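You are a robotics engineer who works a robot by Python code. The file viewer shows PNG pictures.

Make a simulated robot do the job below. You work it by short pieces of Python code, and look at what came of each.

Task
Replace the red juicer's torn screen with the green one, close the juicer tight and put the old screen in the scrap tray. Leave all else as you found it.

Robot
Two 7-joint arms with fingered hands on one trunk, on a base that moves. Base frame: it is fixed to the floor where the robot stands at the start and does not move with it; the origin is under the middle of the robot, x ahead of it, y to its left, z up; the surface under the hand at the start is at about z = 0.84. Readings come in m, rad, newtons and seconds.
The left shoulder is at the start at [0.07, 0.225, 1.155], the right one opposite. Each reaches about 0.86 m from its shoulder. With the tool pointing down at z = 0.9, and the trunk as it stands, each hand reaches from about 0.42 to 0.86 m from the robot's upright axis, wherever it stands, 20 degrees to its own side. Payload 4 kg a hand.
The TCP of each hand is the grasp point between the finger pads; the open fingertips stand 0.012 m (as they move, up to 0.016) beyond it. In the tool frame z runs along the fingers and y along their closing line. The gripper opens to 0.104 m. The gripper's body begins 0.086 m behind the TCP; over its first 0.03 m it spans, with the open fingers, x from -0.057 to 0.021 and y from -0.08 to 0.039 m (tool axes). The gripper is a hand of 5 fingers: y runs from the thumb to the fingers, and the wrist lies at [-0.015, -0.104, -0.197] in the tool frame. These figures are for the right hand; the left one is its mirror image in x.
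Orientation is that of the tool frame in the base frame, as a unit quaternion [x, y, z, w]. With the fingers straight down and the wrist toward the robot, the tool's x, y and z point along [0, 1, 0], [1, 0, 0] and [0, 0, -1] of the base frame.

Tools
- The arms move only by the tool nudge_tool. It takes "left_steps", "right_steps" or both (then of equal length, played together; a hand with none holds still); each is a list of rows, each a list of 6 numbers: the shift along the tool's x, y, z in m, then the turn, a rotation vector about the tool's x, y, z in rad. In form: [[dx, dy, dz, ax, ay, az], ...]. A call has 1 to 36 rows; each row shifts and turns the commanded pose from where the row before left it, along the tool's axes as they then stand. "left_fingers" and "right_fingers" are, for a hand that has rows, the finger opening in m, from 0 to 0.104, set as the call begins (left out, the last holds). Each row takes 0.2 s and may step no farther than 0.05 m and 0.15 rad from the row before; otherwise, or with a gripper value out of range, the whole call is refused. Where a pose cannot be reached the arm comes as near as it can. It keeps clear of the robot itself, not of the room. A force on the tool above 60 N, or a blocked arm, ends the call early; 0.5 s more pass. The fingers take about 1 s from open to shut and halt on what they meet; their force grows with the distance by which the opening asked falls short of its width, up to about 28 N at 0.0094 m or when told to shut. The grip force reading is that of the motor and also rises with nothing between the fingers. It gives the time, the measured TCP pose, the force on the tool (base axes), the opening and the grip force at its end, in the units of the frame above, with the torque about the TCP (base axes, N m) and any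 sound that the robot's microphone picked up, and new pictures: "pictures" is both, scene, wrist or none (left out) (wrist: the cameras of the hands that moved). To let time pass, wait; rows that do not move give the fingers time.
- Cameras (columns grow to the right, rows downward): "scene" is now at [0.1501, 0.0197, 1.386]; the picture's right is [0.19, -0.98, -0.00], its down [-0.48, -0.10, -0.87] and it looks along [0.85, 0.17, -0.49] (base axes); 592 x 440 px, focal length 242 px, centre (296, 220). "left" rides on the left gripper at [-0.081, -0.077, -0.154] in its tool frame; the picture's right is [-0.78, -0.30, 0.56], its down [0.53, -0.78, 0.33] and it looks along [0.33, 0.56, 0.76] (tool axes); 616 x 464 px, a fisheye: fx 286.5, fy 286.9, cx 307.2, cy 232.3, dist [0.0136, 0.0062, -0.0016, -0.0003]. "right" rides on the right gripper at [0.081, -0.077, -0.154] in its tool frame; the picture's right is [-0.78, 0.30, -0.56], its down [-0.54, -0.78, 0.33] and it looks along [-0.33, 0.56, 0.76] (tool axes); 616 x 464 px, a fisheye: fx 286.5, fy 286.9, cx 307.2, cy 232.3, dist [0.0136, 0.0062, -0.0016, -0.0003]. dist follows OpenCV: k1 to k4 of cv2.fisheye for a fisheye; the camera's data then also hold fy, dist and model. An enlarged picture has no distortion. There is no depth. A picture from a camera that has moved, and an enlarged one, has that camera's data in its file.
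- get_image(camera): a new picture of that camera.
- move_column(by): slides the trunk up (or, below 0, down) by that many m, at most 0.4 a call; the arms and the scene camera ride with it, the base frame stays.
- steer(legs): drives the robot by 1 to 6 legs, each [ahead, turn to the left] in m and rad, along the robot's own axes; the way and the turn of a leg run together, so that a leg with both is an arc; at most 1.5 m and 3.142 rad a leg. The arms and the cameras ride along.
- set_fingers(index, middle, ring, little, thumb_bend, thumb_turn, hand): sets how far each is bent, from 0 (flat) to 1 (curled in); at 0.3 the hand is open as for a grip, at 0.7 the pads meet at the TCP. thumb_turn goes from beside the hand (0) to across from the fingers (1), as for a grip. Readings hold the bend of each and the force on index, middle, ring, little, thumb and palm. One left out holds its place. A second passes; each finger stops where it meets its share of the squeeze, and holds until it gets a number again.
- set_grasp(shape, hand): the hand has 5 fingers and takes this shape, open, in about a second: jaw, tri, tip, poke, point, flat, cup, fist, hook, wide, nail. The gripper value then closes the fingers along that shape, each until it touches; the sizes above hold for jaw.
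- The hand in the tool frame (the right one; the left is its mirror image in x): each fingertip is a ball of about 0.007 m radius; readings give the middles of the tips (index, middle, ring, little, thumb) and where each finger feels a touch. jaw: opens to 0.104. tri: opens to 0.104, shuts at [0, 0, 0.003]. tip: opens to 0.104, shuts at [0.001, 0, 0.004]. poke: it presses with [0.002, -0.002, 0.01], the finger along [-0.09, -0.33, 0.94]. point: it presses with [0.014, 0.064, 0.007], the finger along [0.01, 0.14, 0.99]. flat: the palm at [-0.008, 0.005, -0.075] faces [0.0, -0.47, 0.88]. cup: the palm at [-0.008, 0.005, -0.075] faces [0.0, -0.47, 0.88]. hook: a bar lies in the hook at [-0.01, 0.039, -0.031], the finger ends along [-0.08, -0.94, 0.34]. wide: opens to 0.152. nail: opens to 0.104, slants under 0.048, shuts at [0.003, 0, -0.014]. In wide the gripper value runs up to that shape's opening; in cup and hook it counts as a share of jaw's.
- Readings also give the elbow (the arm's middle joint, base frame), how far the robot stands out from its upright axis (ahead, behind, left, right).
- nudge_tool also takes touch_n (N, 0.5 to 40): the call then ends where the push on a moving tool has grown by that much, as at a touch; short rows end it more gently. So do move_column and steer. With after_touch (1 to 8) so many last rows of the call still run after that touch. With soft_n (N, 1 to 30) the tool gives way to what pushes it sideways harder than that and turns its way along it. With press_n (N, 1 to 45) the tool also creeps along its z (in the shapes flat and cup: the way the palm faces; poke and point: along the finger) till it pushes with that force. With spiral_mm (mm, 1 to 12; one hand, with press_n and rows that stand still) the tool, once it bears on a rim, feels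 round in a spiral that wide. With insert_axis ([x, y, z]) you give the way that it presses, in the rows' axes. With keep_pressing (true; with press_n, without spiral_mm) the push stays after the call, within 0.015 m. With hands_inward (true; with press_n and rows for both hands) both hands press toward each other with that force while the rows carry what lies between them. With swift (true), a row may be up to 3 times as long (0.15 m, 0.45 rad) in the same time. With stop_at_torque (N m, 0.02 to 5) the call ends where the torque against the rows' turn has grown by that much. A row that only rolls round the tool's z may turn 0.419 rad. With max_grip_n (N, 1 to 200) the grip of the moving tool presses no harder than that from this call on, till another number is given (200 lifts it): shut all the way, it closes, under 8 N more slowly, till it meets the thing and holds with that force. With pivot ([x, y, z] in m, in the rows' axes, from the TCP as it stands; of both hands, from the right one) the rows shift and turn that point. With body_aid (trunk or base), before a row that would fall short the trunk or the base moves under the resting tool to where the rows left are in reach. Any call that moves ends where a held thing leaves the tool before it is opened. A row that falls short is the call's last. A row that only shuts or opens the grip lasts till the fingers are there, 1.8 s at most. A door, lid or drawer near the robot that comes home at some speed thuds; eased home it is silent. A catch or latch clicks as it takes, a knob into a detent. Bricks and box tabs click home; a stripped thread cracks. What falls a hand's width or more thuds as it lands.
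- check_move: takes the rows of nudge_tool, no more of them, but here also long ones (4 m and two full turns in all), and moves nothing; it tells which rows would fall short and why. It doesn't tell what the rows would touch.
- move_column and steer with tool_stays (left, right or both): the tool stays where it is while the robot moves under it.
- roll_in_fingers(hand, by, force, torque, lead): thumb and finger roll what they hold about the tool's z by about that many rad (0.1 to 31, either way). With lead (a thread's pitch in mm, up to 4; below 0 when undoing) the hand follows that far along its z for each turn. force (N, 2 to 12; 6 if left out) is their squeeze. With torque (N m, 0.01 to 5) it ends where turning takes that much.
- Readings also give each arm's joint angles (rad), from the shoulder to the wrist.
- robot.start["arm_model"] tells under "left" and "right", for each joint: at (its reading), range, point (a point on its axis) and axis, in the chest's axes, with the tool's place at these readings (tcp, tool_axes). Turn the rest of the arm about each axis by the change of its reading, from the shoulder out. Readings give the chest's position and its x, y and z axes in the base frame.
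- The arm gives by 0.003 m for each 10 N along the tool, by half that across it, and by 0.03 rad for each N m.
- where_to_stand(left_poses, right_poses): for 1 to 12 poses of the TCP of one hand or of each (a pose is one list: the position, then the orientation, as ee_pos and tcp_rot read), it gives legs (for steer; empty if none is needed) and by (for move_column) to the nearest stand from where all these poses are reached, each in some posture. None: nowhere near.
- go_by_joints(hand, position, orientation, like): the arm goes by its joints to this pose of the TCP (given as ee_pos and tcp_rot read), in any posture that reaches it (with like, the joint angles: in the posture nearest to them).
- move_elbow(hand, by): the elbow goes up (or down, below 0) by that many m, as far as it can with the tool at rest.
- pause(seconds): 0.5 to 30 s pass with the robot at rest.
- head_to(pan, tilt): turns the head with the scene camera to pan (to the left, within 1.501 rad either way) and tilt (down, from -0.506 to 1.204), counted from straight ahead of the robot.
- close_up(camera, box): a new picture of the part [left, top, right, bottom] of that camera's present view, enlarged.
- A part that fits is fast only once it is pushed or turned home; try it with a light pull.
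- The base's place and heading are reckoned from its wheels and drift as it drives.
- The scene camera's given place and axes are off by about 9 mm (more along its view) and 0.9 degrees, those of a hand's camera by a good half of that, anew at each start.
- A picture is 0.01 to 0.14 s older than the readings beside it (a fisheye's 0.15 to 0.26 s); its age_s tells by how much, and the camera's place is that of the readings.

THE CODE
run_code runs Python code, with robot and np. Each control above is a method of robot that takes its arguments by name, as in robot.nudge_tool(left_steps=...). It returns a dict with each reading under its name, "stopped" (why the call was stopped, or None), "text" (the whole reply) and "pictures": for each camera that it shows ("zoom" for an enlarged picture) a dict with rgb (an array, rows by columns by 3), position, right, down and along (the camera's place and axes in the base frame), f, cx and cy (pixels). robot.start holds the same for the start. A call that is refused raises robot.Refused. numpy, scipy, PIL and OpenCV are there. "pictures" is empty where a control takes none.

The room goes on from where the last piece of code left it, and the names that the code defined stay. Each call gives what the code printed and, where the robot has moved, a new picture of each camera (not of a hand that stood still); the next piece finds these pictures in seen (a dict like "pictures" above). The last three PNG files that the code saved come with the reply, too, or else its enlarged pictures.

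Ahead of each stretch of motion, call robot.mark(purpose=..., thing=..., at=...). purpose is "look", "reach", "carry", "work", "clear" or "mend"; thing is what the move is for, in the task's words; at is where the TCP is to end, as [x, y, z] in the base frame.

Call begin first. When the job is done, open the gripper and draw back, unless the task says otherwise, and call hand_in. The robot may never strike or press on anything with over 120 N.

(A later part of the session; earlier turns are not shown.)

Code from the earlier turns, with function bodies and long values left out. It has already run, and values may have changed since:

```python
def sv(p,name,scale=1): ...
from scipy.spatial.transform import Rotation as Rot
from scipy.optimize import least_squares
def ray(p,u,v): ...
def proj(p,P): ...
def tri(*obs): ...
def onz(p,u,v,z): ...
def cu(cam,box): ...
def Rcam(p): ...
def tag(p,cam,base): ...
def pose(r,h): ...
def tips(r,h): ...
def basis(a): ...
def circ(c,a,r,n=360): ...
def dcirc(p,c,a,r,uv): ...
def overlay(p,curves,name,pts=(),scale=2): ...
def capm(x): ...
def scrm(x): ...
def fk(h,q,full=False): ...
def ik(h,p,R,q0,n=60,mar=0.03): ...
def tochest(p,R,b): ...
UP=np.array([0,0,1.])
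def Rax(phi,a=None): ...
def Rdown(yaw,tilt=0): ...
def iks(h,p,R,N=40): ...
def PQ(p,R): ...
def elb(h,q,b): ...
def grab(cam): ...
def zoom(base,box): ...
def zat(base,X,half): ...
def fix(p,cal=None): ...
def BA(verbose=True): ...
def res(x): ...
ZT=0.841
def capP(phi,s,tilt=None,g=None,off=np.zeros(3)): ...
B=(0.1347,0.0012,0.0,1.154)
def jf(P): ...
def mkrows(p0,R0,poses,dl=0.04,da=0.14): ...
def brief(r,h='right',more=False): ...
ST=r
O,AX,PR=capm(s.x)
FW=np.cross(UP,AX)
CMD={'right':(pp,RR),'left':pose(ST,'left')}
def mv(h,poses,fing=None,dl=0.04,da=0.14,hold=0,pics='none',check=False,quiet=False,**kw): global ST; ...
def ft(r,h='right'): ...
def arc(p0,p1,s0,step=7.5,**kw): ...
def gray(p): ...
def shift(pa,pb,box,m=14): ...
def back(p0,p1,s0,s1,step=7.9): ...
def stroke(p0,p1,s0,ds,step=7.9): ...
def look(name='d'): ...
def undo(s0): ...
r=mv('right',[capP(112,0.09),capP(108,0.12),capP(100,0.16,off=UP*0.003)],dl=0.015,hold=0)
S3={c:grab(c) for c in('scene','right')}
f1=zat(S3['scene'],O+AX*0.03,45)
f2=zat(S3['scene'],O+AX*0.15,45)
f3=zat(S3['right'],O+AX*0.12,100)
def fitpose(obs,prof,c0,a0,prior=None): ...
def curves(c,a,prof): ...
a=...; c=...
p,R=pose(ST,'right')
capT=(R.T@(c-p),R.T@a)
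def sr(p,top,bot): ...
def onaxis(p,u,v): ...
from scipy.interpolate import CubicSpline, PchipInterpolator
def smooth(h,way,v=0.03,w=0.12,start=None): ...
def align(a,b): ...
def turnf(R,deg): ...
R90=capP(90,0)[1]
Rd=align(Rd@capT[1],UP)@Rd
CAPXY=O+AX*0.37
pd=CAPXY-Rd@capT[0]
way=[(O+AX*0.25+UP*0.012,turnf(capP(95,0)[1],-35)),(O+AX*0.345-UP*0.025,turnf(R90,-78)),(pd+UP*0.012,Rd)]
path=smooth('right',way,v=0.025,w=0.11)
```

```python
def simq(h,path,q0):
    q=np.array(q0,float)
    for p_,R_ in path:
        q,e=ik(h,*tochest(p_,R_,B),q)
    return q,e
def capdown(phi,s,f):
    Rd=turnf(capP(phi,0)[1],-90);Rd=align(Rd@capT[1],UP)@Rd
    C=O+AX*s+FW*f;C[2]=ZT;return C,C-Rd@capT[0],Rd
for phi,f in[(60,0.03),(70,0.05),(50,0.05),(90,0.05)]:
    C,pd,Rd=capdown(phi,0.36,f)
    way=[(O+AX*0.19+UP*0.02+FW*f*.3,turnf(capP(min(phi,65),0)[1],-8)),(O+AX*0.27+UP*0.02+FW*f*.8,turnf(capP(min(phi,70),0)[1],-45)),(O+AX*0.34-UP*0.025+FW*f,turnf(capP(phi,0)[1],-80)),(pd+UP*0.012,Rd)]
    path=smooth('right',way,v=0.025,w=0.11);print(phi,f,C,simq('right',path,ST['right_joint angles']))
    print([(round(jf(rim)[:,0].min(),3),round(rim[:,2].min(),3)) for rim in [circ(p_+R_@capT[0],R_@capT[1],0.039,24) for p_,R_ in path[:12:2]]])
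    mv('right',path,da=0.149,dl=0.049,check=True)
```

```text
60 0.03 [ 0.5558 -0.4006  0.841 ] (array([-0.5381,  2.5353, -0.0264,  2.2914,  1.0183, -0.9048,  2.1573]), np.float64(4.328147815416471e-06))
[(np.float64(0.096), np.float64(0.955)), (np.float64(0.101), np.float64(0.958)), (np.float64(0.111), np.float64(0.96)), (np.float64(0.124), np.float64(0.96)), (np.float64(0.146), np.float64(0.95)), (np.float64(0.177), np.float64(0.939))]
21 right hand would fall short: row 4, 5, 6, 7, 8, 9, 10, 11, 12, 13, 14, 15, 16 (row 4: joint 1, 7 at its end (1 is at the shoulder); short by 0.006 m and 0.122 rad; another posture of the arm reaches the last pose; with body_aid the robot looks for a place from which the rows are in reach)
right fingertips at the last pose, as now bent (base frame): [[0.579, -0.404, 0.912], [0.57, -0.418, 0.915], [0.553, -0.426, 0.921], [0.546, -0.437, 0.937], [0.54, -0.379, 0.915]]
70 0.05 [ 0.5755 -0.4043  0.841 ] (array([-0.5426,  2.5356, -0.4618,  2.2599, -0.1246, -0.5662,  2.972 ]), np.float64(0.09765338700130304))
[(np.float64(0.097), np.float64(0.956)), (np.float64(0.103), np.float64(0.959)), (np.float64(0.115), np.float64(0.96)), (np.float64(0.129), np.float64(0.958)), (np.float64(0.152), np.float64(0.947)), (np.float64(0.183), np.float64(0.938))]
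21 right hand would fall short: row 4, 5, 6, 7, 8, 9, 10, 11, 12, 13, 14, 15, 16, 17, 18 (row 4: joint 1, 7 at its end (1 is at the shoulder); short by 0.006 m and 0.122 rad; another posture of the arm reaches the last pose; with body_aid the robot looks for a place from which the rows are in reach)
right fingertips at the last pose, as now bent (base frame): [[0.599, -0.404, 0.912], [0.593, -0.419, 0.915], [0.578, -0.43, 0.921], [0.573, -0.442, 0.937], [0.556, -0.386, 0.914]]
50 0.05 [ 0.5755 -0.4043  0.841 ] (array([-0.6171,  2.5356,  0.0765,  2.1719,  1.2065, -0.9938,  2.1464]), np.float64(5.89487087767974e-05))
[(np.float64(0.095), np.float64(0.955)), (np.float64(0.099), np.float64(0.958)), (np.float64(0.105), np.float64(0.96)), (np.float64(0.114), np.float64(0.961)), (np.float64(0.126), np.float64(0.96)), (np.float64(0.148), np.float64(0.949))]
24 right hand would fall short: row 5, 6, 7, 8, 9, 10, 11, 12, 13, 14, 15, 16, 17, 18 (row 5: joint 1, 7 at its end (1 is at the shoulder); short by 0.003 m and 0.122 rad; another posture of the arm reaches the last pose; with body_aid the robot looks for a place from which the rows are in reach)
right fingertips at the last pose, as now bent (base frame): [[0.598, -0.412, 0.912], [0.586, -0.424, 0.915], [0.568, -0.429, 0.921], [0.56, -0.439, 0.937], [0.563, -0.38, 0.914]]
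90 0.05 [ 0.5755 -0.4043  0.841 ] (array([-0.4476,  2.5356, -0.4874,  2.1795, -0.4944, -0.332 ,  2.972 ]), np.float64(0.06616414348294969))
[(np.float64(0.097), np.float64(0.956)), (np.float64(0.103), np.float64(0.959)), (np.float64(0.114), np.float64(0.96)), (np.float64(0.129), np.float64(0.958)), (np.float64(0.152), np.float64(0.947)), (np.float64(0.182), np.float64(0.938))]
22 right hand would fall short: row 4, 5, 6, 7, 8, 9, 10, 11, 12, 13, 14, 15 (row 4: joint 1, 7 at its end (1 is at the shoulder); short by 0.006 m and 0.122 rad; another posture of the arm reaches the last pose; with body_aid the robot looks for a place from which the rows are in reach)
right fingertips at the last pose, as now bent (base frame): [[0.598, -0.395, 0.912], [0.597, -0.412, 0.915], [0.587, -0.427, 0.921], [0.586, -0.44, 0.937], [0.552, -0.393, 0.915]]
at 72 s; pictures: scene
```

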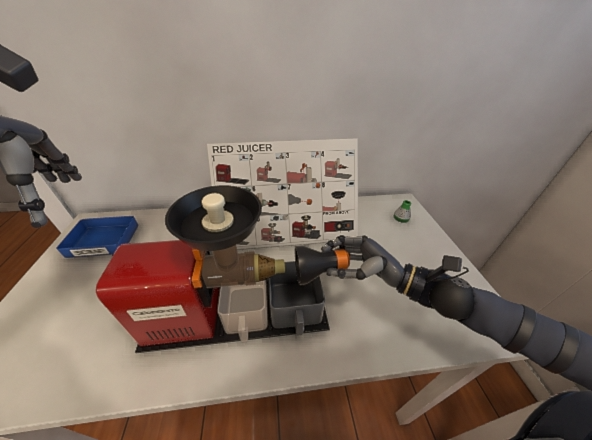

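```python
B=(0.136,0.0005,0.0,1.155)
def fkw(h,q):
    p,R=fk(h,q);return p+[B[0],B[1],B[3]],R
def clear(P):
    j=jf(P);s_,f_,u_=j.T
    dbin=np.linalg.norm(np.maximum(0,np.stack([s_-0.152,np.abs(f_)-0.06,u_+0.058],1)),axis=1)
    dscr=np.linalg.norm(np.maximum(0,np.stack([s_-0.072,np.hypot(f_,u_)-0.015],1)),axis=1)
    dfun=np.linalg.norm(np.maximum(0,np.stack([np.hypot(s_+0.034,f_)-0.08,0.085-u_,u_-0.175],1)),axis=1)
    return dbin.min(),dscr.min(),dfun.min(),P[:,2].min()-ZT
def capcloud(p,R): return np.vstack([circ(p+R@(capT[0]+capT[1]*s_),R@capT[1],r_,16) for s_,r_ in PR.values()])
q0=np.array(ST['right_joint angles'])
for phi,s_,f in[(90,0.36,0.05),(75,0.36,0.05),(60,0.36,0.05),(90,0.40,0.08)]:
    C,pd,Rd=capdown(phi,s_,f)
    for seed in([1.0,1.1,-1.0,2.0,1.5,-1.3,1.2],[1.5,1.1,-1.4,2.0,1.5,-1.3,1.2],[0.6,1.3,-0.5,2.0,1.5,-1.3,1.2]):
        qg,e=ik('right',*tochest(pd+UP*0.06,Rd,B),seed,200)
        cl=np.array([clear(capcloud(*fkw('right',q0+(qg-q0)*t))) for t in np.linspace(0,1,21)])
        print(phi,s_,f,np.round(qg,2),round(e,4),np.round(elb('right',qg,B),2),'clear',cl.min(0))
```

```text
90 0.36 0.05 [ 1.08  1.55 -1.05  2.3   0.94 -1.34  0.94] 0.0 [ 0.23 -0.55  1.15] clear [0.017  0.0139 0.0651 0.0514]
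90 0.36 0.05 [ 1.53  1.55 -1.51  2.3   0.95 -1.33  0.95] 0.0 [ 0.23 -0.55  1.16] clear [0.0164 0.0048 0.058  0.0544]
90 0.36 0.05 [ 0.63  1.54 -0.6   2.3   0.94 -1.35  0.93] 0.0 [ 0.23 -0.55  1.15] clear [0.0158 0.0222 0.0694 0.0493]
75 0.36 0.05 [ 1.13  1.43 -1.08  2.28  0.88 -1.59  1.19] 0.0 [ 0.27 -0.55  1.14] clear [0.017  0.0179 0.0676 0.0444]
75 0.36 0.05 [ 1.56  1.45 -1.53  2.28  0.9  -1.55  1.22] 0.0 [ 0.27 -0.55  1.16] clear [0.017  0.0068 0.0614 0.0454]
75 0.36 0.05 [ 0.74  1.38 -0.65  2.28  0.84 -1.66  1.13] 0.0 [ 0.27 -0.55  1.11] clear [0.017  0.0242 0.0702 0.0441]
60 0.36 0.05 [ 1.18  1.32 -1.11  2.23  0.86 -1.82  1.41] 0.0 [ 0.3  -0.54  1.13] clear [0.017  0.0213 0.0699 0.0334]
60 0.36 0.05 [ 1.58  1.34 -1.56  2.23  0.91 -1.74  1.47] 0.0 [ 0.3  -0.54  1.16] clear [0.017  0.0135 0.0652 0.0326]
60 0.36 0.05 [ 0.84  1.25 -0.72  2.24  0.78 -1.92  1.32] 0.0 [ 0.3  -0.53  1.09] clear [0.017  0.0254 0.0702 0.0345]
90 0.4 0.08 [ 1.06  1.58 -1.04  2.15  0.99 -1.23  0.8 ] 0.0 [ 0.22 -0.55  1.16] clear [0.0127 0.0191 0.0689 0.0487]
90 0.4 0.08 [ 1.52  1.58 -1.49  2.15  0.99 -1.23  0.8 ] 0.0 [ 0.22 -0.55  1.16] clear [0.0123 0.0096 0.0651 0.0535]
90 0.4 0.08 [ 0.61  1.58 -0.59  2.15  0.99 -1.22  0.8 ] 0.0 [ 0.22 -0.55  1.16] clear [0.0099 0.0249 0.0702 0.0453]
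at 72 s; pictures: none, as the robot has not moved
```

```python
CAPXY,pd,Rd=capdown(75,0.36,0.05)
qg,e=ik('right',*tochest(pd+UP*0.05,Rd,B),[0.74,1.38,-0.65,2.28,0.84,-1.66,1.13],200)
cl=np.array([clear(capcloud(*fkw('right',q0+(qg-q0)*t))) for t in np.linspace(0,1,21)]);print(qg,cl.min(0))
def gj(h,p,R,q):
    global ST
    r=robot.go_by_joints(hand=h,position=[float(x) for x in p],orientation=PQ(p,R)[3:],like=[float(x) for x in q]);ST=r;CMD[h]=(p,R) if not r['stopped'] else pose(r,h);brief(r,h);return r
robot.mark(purpose='carry',thing="red juicer's end cap",at=[float(x) for x in pd])
r=gj('right',pd+UP*0.05,Rd,qg)
S3={c:grab(c) for c in('scene','right')}
p,R=pose(r,'right');c,a=p+R@capT[0],R@capT[1]
g1=zat(S3['scene'],c+a*0.05,50);g2=zat(S3['right'],c+a*0.03,100)
overlay(g1,curves(c,a,PR),'o1.png');overlay(g2,curves(c,a,PR),'o2.png')
```

```text
[ 0.7173  1.3825 -0.6644  2.2844  0.8179 -1.6362  1.1432] [0.0165 0.0242 0.0702 0.0357]
t 75.5 stop None | p [ 0.5766 -0.399   0.9567] jf [ 0.3546  0.0501 -0.0362] | F [-0.7, 0.0, -1.1] M [0.01, 0.0, 0.01] | w 0.0291 g 27.5 [14.0, 10.9, 0.1, 0.0, 23.6, 0.0] | q [0.7, 1.375, -0.651, 2.285, 0.812, -1.642, 1.145] el [0.2682, -0.5464, 1.1096]
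    {'right_touch': [[0.0061, 0.0197, 0.0043], [-0.0106, 0.0196, 0.0031], None, None, [-0.0019, -0.019, 0.0032]]}
at 75 s; pictures: scene, right, o1.png, o2.png
```

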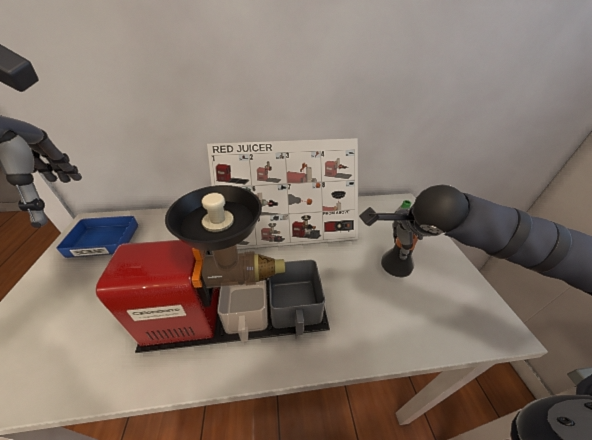

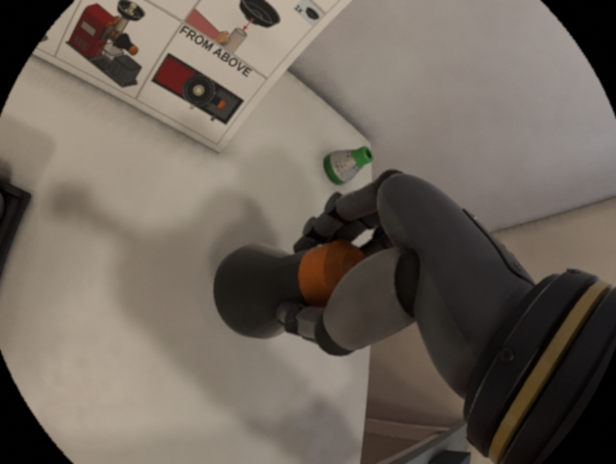

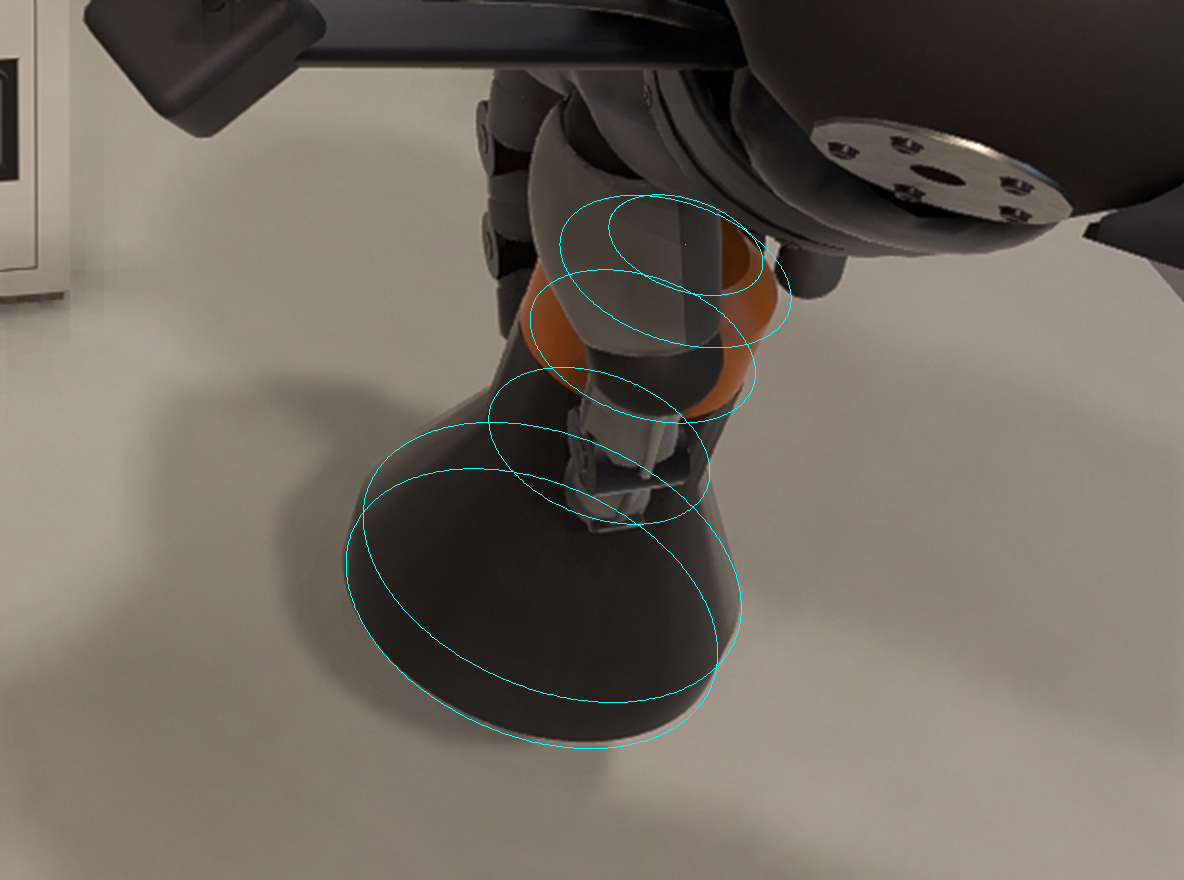

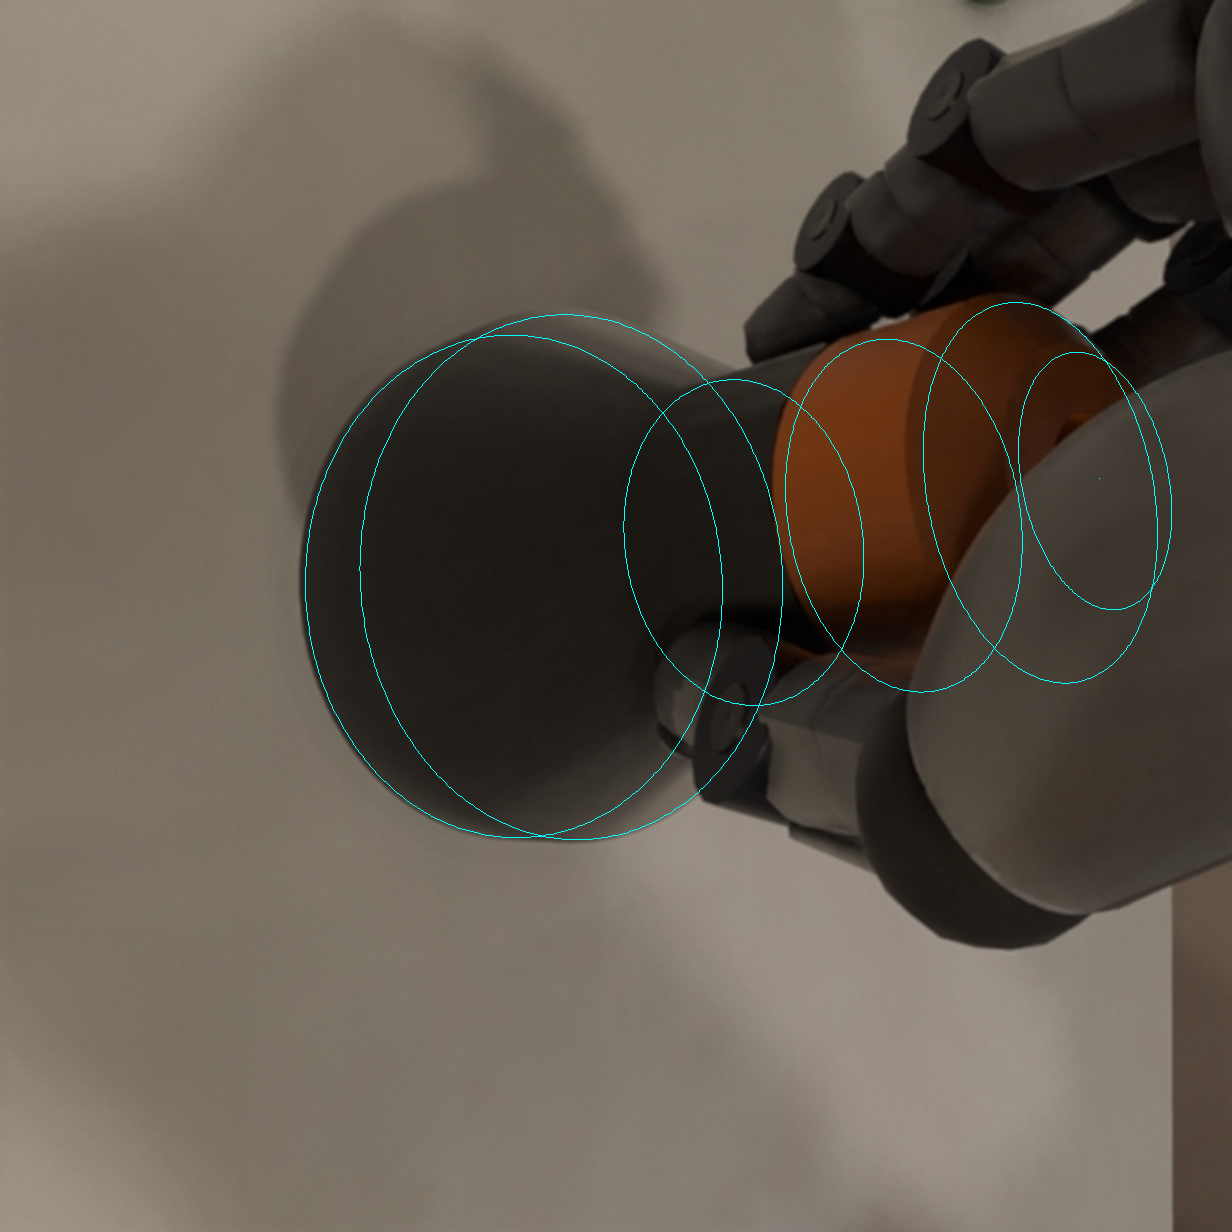

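```python
g3=zat(S3['right'],np.array([0.787,-0.593,0.873]),35)
r=mv('right',[(pd+UP*0.008,Rd)],dl=0.02)
r=mv('right',[(pd-UP*0.008,Rd)],dl=0.003,touch_n=2.5);ft(r);print(r['text'][:300])
```

```text
t 76.6 stop None | p [ 0.5788 -0.3986  0.9145] jf [ 0.3538  0.0522 -0.0784] | F [-0.4, 0.2, -0.1] M [-0.01, 0.0, -0.01] | w 0.0291 g 26.9 [13.9, 10.8, 0.0, 0.0, 23.5, 0.0] | q [0.609, 1.368, -0.705, 2.267, 0.709, -1.557, 1.199] el [0.2643, -0.5456, 1.1054]
    {"right joints allow a turn about the tool's z of": [0.524, -4.014], 'right_touch': [[0.006, 0.0196, 0.0048], [-0.0091, 0.0194, 0.0033], None, None, [-0.0007, -0.0191, 0.0026]]}
    err [ 0.0017  0.0001 -0.0002] [ 0.0012  0.0022 -0.0034] 3 rows
t 78.3 stop stopped in row 6 (right hand): the force on the tool changed by as much as was asked; the commanded pose now lies on the row's line, as far along as the tool got | p [ 0.5779 -0.3981  0.9042] jf [ 0.3535  0.0513 -0.0887] | F [-0.4, 0.3, -1.4] M [0.03, -0.04, 0.03] | w 0.0295 g 28.2 [14.8, 11.2, 0.0, 0.1, 24.0, 0.0] | q [0.585, 1.372, -0.716, 2.265, 0.686, -1.534, 1.215] el [0.2608, -0.5457, 1.0989]
    {"right joints allow a turn about the tool's z of": [0.524, -4.189], 'stopped in row 6 (right hand)': "the force on the tool changed by as much as was asked; the commanded pose now lies on the row's line, as far along as the tool got", 'right_touch': [[0.0044, 0.0191, 0.0034], [-0.011, 0.021, 0.003], None, None, [-0.0026, -0.0189, 0.003]]}
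    err [0. 0. 0.] [0. 0. 0.] 6 rows
    F(a,f,u) [-0.2 -0.4 -1.4] M(a,f,u) [0.03 0.04 0.03] touch [[0.0044, 0.0191, 0.0034], [-0.011, 0.021, 0.003], None, None, [-0.0026, -0.0189, 0.003]]
time: 78.3
left_ee_pos: [0.6699, 0.2121, 1.1652]
left_tcp_rot: [0.707, 0.707, 0.0, 0.0]
left_wrist_force: [-0.2, 0.0, 0.5]
left_moment: [0.03, 0.0, 0.04]
left_width: 0.1036
left_grasp_force: 0.1
left_shape: jaw
left_bend: [0.3, 0.3, 0.3, 0.3, 0.3, 0.97]
left_finger forces: [0.0, 0.1, 0.0, 0.0, 0.0,
at 78 s; pictures: scene, right, 117_zoom.png
```

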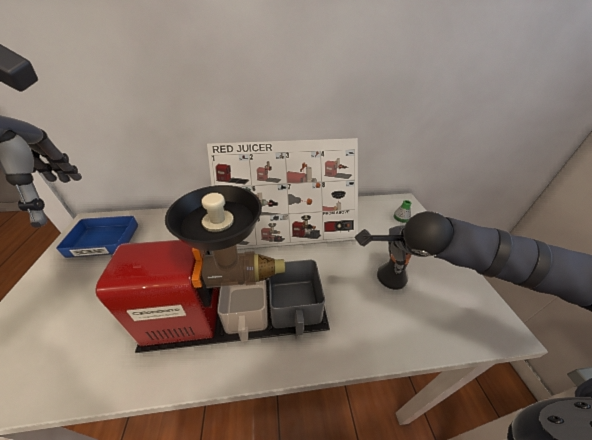

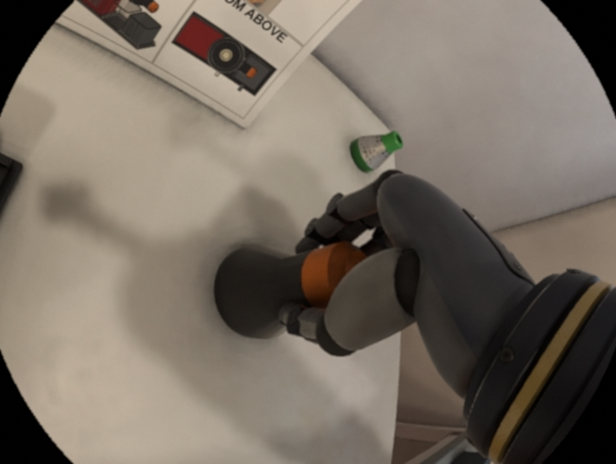

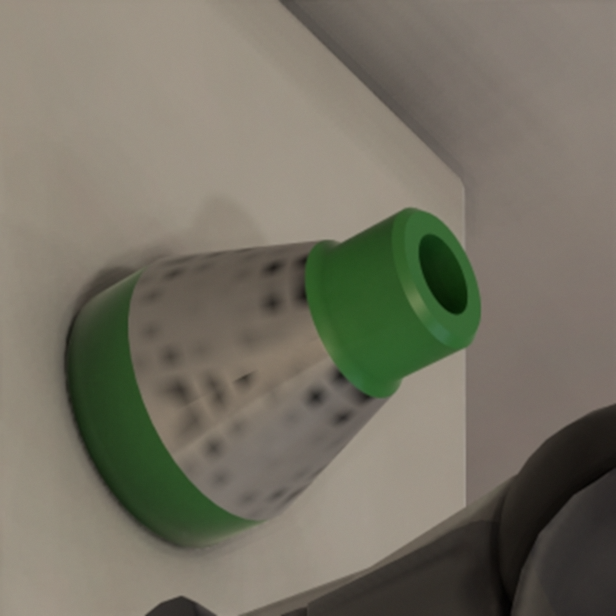

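```python
CAPGRIP=pose(ST,'right');p0,R0=CAPGRIP
GS_=np.array([-0.002,0,0.004])
def scP(phi,s,off=np.zeros(3)): return capP(phi,s,tilt=0.0,g=GS_,off=off)
PH=25
way=[(p0+UP*0.03,R0),(p0+UP*0.075,R0),(O+AX*0.24+UP*0.03+FW*0.02,turnf(scP(50,0)[1],-42)),scP(PH,0.13,UP*0.012),scP(PH,0.10,UP*0.002)]
path=[CMD['right']]*2+smooth('right',way,v=0.025,w=0.11)
mv('right',path+[scP(PH,0.062)],da=0.149,dl=0.049,check=True);print(simq('right',path,ST['right_joint angles']))
```

```text
25 every row is in reach
right fingertips at the last pose, as now bent (base frame): [[0.595, -0.105, 0.976], [0.58, -0.103, 0.968], [0.563, -0.103, 0.967], [0.548, -0.113, 0.958], [0.57, -0.102, 1.015]]
(array([ 0.558 ,  1.3665, -0.7454,  2.2833,  1.6821, -0.6009,  2.182 ]), np.float64(3.1228057405801656e-05))
at 78 s; pictures: scene
```

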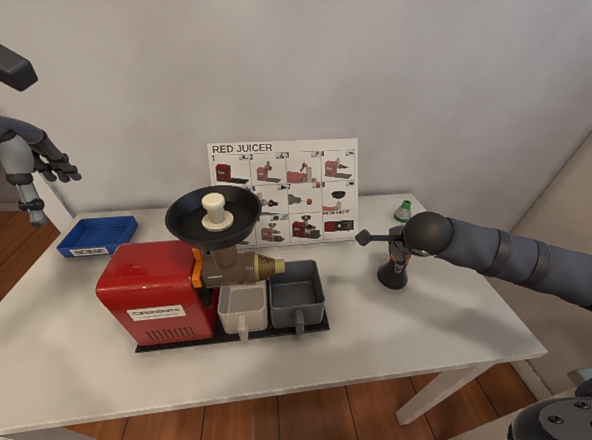

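```python
PH=5
robot.mark(purpose='clear',thing="red juicer's end cap",at=[float(x) for x in p0+UP*0.075])
way=[(p0+UP*0.03,R0),(p0+UP*0.075,R0),(O+AX*0.24+UP*0.035+FW*0.02,turnf(scP(40,0)[1],-42)),scP(PH,0.15,UP*0.025),scP(PH,0.11,UP*0.012)]
path=[CMD['right']]*2+smooth('right',way,v=0.025,w=0.11)
mv('right',path+[scP(PH,0.062)],da=0.149,dl=0.049,check=True)
robot.mark(purpose='reach',thing="torn screen",at=[float(x) for x in scP(PH,0.062)[0]])
r=mv('right',path,fing=0.06,da=0.149,dl=0.049)
S4={c:grab(c) for c in('scene','right')}
h1=zat(S4['scene'],O+AX*0.06,50);h2=zat(S4['right'],O+AX*0.04,70)
SP=dict(A=(0,0.027),B=(0.0148,0.027),C=(0.0475,0.0148),D=(0.0648,0.0134),E=(0.066,0.012),H=(0.066,0.0074))
overlay(h1,curves(O+AX*0.005,AX,SP),'o1.png',tips(r,'right'));overlay(h2,curves(O+AX*0.005,AX,SP),'o2.png',tips(r,'right'))
```

```text
28 every row is in reach
right fingertips at the last pose, as now bent (base frame): [[0.588, -0.104, 0.972], [0.571, -0.101, 0.969], [0.554, -0.101, 0.974], [0.537, -0.111, 0.97], [0.578, -0.103, 1.017]]
t 85.1 stop None | p [ 0.5698 -0.1545  1.0079] jf [ 0.1155 -0.0014  0.015 ] | F [-1.1, 0.8, -0.2] M [0.03, 0.01, -0.02] | w 0.0596 g 0.0 [0.1, 0.0, 0.0, 0.0, 0.0, 0.0] | q [0.543, 1.3, -0.581, 2.185, 1.941, -0.93, 2.288] el [0.2687, -0.5397, 1.0781]
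    {"right joints allow a turn about the tool's z of": [1.571, -0.873]}
    err [-0.0036 -0.0008  0.0029] [-0.0025 -0.0048  0.0043] 26 rows
at 85 s; pictures: scene, right, o1.png, o2.png
```

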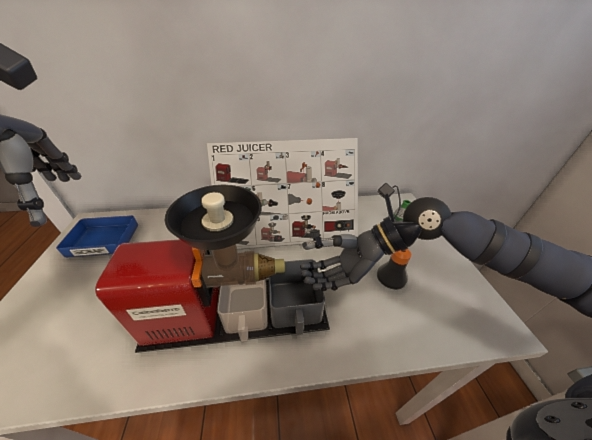

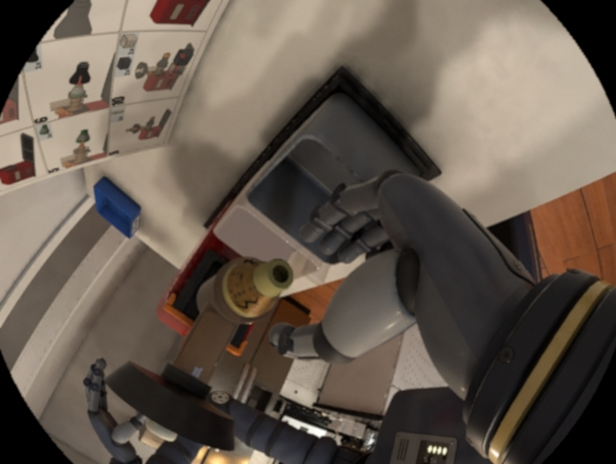

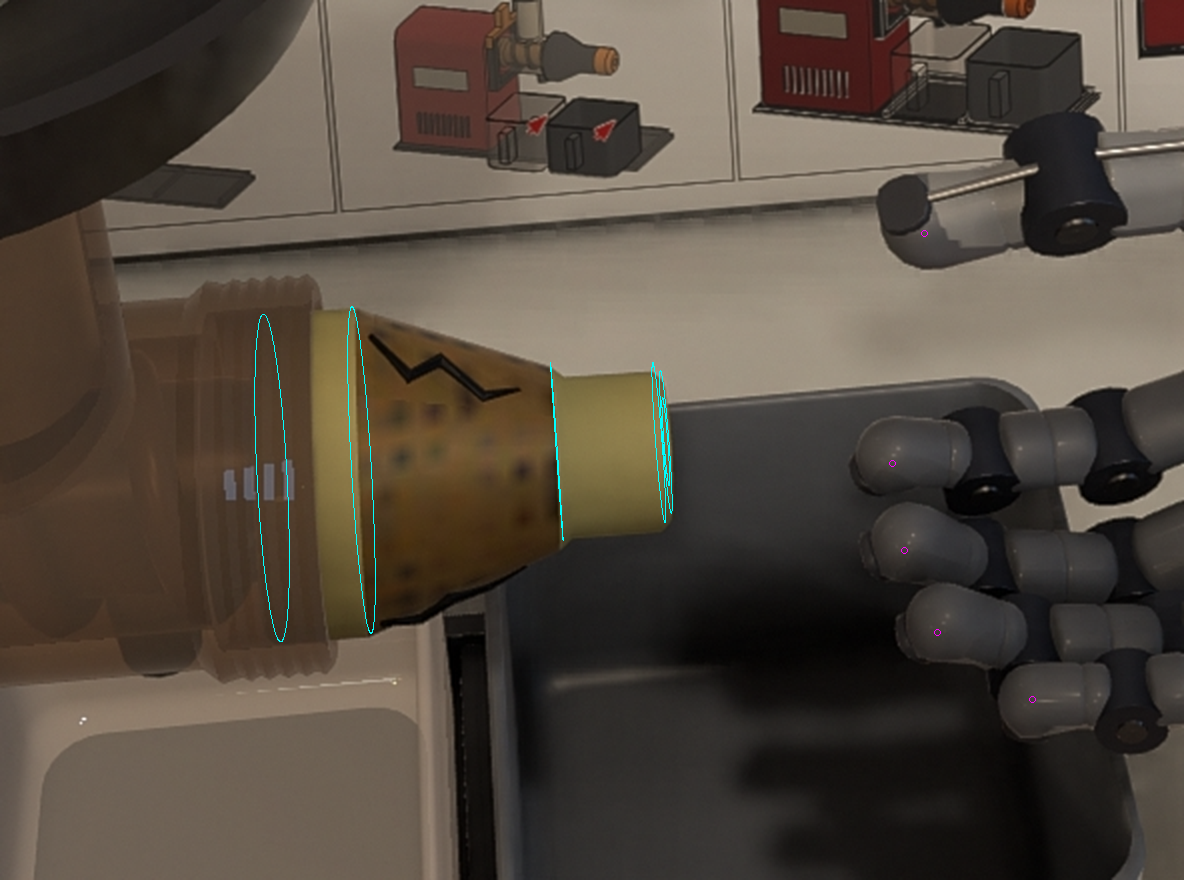

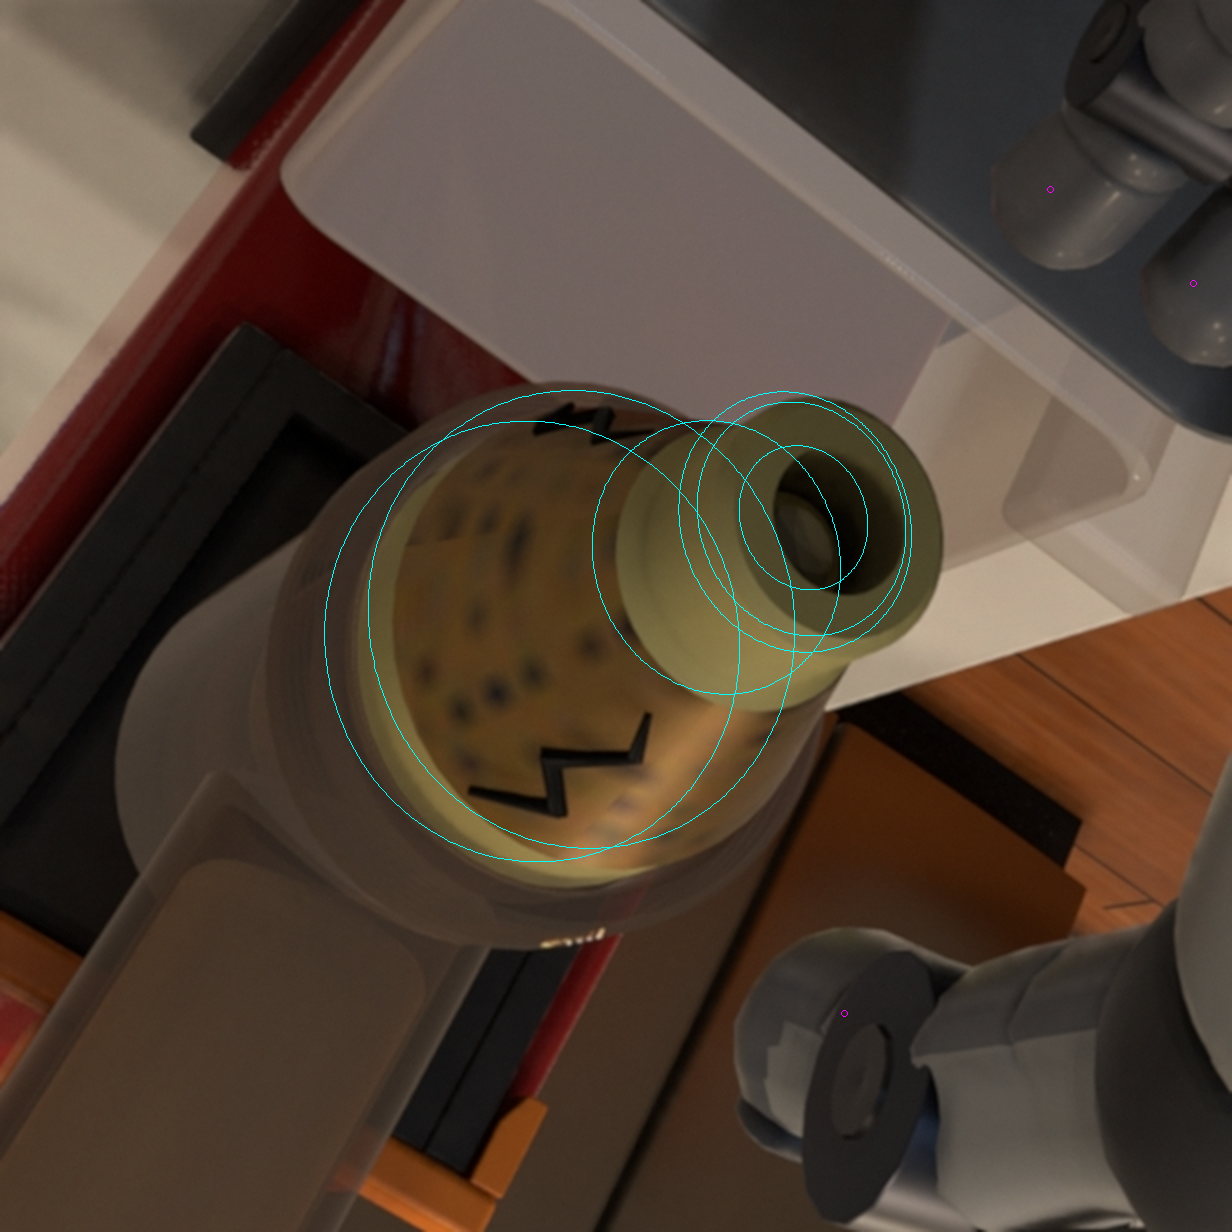

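```python
def fitpos(obs,prof,c0,a,shift=None):
    def res(x):
        out=[]
        for p,k,pts in obs:
            q=fix(p)
            if shift and id(p) in shift: q['position']=q['position']+shift[id(p)]
            for uv in pts: out.append(dcirc(q,c0+x+a*prof[k][0],a,prof[k][1],np.array(uv,float))/q['f']*np.linalg.norm(c0-q['position'])*1000)
        return out+list(x/0.02)
    s=least_squares(res,np.zeros(3)+1e-4,x_scale=.01,loss='soft_l1',f_scale=0.5);print('res mm',np.round(s.fun[:-3],1));return c0+s.x
def camshift(p,pairs):
    q=fix(p);v=[]
    for uv,X in pairs:
        o,d=ray(q,*uv);v.append((X-o)-d*((X-o)@d))
    return np.mean(v,0)
T=tips(ST,'right')
sh=camshift(h1,[((446.5,228),T[0]),((454,271),T[1]),((471,311.5),T[2]),((518,349),T[3])]);print(sh)
obs=[(h1,'B',[(177,155),(184,318),(178,230)]),(h1,'C',[(276,184),(281,271),(278,230)]),(h1,'D',[(326,186),(332,266)]),(h1,'E',[(335,225)]),
(h2,'H',[(387,255),(407,226),(450,268),(426,297)]),(h2,'D',[(471,270),(412,199),(425,329)]),(h2,'C',[(308,272),(330,330),(375,355),(345,213)]),(h2,'B',[(196,310),(215,385),(270,431)])]
c=fitpos(obs,SP,O+AX*0.005,AX,{id(h1):sh});print(jf(c))
dC=CMD['right'][0]-pose(ST,'right')[0];print('cmd-meas',dC)
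OFF=c-(O+AX*0.005)+dC;print('OFF',OFF,jf(O+OFF))
```

```text
[-0.0004  0.0009 -0.0006]
res mm [1.2 0.1 0.7 0.9 0.4 0.3 0.5 0.4 0.2 1.4 0.4 1.4 0.1 1.3 0.7 0.  0.  0.3 1.1 1.3 0.1 1.5 2.6]
[[ 0.0045 -0.0029 -0.0009]]
cmd-meas [ 0.0036  0.0008 -0.0029]
OFF [ 0.0008  0.0018 -0.0037] [[-0.002   0.0005 -0.0037]]
at 85 s; pictures: none, as the robot has not moved
```

```python
OFF=OFF*0.8
r=mv('right',smooth('right',[scP(PH,0.09,OFF+UP*0.001),scP(PH,0.0625,OFF)],v=0.012),fing=0.05);ft(r)
robot.mark(purpose='work',thing="torn screen: grip and pull out",at=[float(x) for x in scP(PH,0.135)[0]])
r=mv('right',None,fing=0.016,hold=3);ft(r);print(r['right_fingertips'])
S4={c:grab(c) for c in('scene','right')}
h3=zat(S4['scene'],O+AX*0.06,50);h4=zat(S4['right'],O+AX*0.04,80)
```

```text
t 86.5 stop None | p [ 0.5794 -0.105   0.9918] jf [ 0.0651 -0.001  -0.0011] | F [0.1, -0.5, 0.6] M [-0.02, 0.01, -0.03] | w 0.0489 g 0.1 [0.0, 0.0, 0.0, 0.0, 0.1, 0.0] | q [0.625, 1.119, -0.684, 2.194, 1.71, -0.948, 2.473] el [0.31, -0.5165, 1.038]
    {"right joints allow a turn about the tool's z of": [1.571, -6.283]}
    err [-0.0034  0.0005  0.0018] [-0.0053 -0.0046  0.0042] 5 rows
    F(a,f,u) [0.5 0.2 0.6] M(a,f,u) [-0.01 -0.02 -0.03] touch None
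t 88.2 stop None | p [ 0.5794 -0.1053  0.9917] jf [ 0.0654 -0.001  -0.0012] | F [0.2, 0.5, 0.7] M [-0.03, 0.01, 0.01] | w 0.0186 g 5.6 [5.0, 3.2, 0.0, 0.1, 7.0, 0.0] | q [0.625, 1.119, -0.684, 2.194, 1.709, -0.948, 2.473] el [0.31, -0.5165, 1.038]
    {"right joints allow a turn about the tool's z of": [1.571, -6.283], 'right_mean force': [-0.13, 0.11, 0.23], 'right_touch': [[0.0032, 0.013, 0.0043], [-0.0078, 0.0126, 0.0037], None, None, [-0.0002, -0.0122, 0.0029]]}
    err [-0.0034  0.0002  0.0017] [-0.0053 -0.0046  0.0042] 3 rows
    F(a,f,u) [-0.1 -0.1  0.2] M(a,f,u) [-0.   -0.03  0.01] touch [[0.0032, 0.013, 0.0043], [-0.0078, 0.0126, 0.0037], None, None, [-0.0002, -0.0122, 0.0029]]
[[0.0067, 0.0172, 0.0043], [-0.0111, 0.0157, 0.0042], [-0.0282, 0.009, 0.0], [-0.043, 0.0116, -0.0112], [0.0, -0.018, 0.0033]]
at 88 s; pictures: scene, right, 134_zoom.png, 135_zoom.png
```

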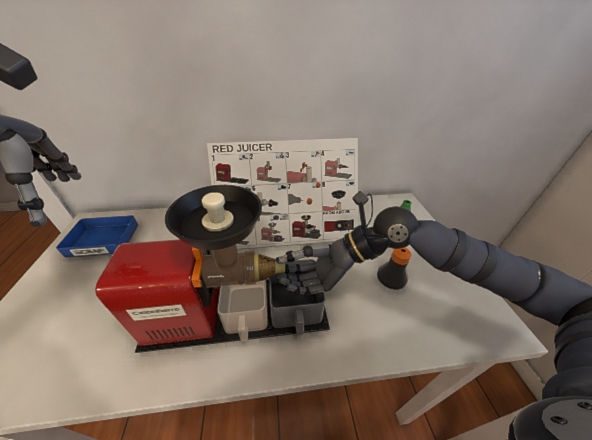

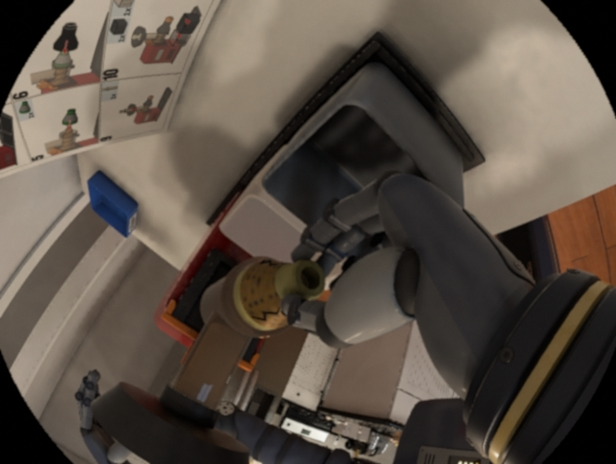

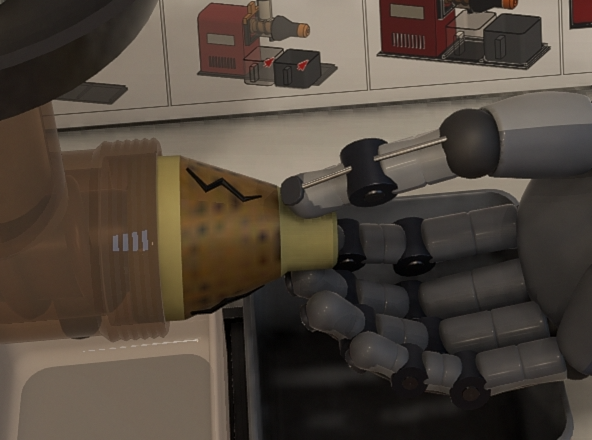

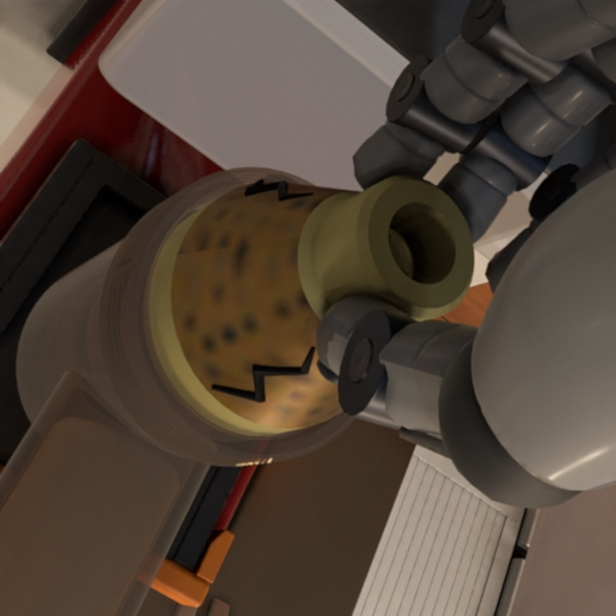

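```python
pm,Rm=pose(ST,'right');CMD['right']=(pm,Rm);SEAT=(pm.copy(),Rm.copy())
RS=scP(PH,0)[1]
r=mv('right',[(pm,Rm),(pm+AX*0.018,Rm)],fing=0.009,dl=0.004,touch_n=12,hold=0);ft(r)
S4={c:grab(c) for c in('scene','right')}
h5=zat(S4['scene'],O+AX*0.06,50)
```

```text
t 89.9 stop None | p [ 0.5783 -0.1255  0.9914] jf [ 0.0854  0.0017 -0.0015] | F [-0.4, 0.4, 0.5] M [-0.02, 0.01, -0.04] | w 0.0167 g 14.4 [9.3, 5.2, 0.0, 0.0, 13.9, 0.0] | q [0.583, 1.178, -0.651, 2.183, 1.784, -0.934, 2.396] el [0.2948, -0.5235, 1.0497]
    {"right joints allow a turn about the tool's z of": [1.571, -6.283], 'right_touch': [[0.0041, 0.0136, 0.0047], [-0.0091, 0.0113, 0.0042], None, None, [-0.0005, -0.011, 0.0025]]}
    err [ 0.0022 -0.0025 -0.0003] [0. 0. 0.] 6 rows
    F(a,f,u) [-0.3 -0.5  0.5] M(a,f,u) [-0.01 -0.02 -0.04] touch [[0.0041, 0.0136, 0.0047], [-0.0091, 0.0113, 0.0042], None, None, [-0.0005, -0.011, 0.0025]]
at 90 s; pictures: scene, right, 140_zoom.png
```

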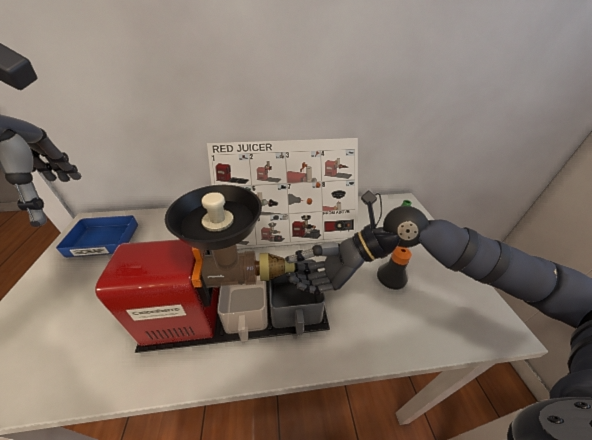

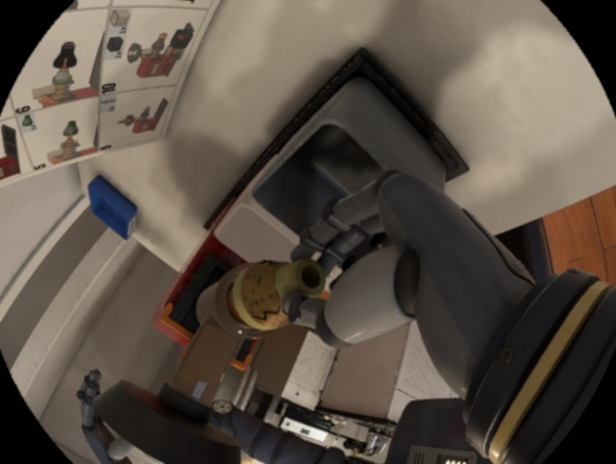

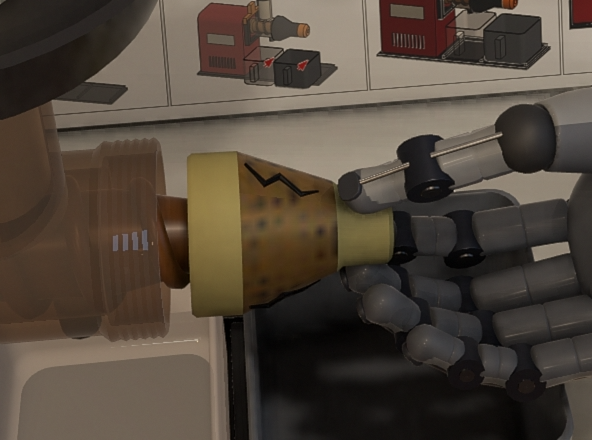

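```python
robot.mark(purpose='carry',thing="torn screen",at=[0.59,-0.145,1.24])
r=mv('right',smooth('right',[(SEAT[0]+AX*0.05+UP*0.001,SEAT[1]),(SEAT[0]+AX*0.085+UP*0.006,SEAT[1])],v=0.018));ft(r)
S5={c:grab(c) for c in('scene','right')}
i1=zat(S5['scene'],O+AX*0.085,55);i2=zat(S5['right'],O+AX*0.115,75);i3=zat(S5['right'],O+AX*0.02,50)
```

```text
t 91.3 stop None | p [ 0.5648 -0.1896  0.9989] jf [0.1509 0.0001 0.006 ] | F [-0.3, -0.2, -0.1] M [0.01, -0.02, 0.0] | w 0.017 g 16.5 [10.6, 6.6, 0.0, 0.1, 14.3, 0.0] | q [0.424, 1.419, -0.531, 2.143, 2.096, -0.89, 2.091] el [0.2491, -0.547, 1.108]
    {"right joints allow a turn about the tool's z of": [1.571, -0.698], 'right_touch': [[0.003, 0.0129, 0.0038], [-0.0081, 0.0117, 0.004], None, None, [-0.0002, -0.012, 0.0032]]}
    err [ 0.001  -0.0007  0.0012] [-0.0001 -0.0014 -0.0014] 4 rows
    F(a,f,u) [ 0.3 -0.3 -0.1] M(a,f,u) [0.02 0.01 0.  ] touch [[0.003, 0.0129, 0.0038], [-0.0081, 0.0117, 0.004], None, None, [-0.0002, -0.012, 0.0032]]
at 91 s; pictures: scene, right, 145_zoom.png, 146_zoom.png, 147_zoom.png
```

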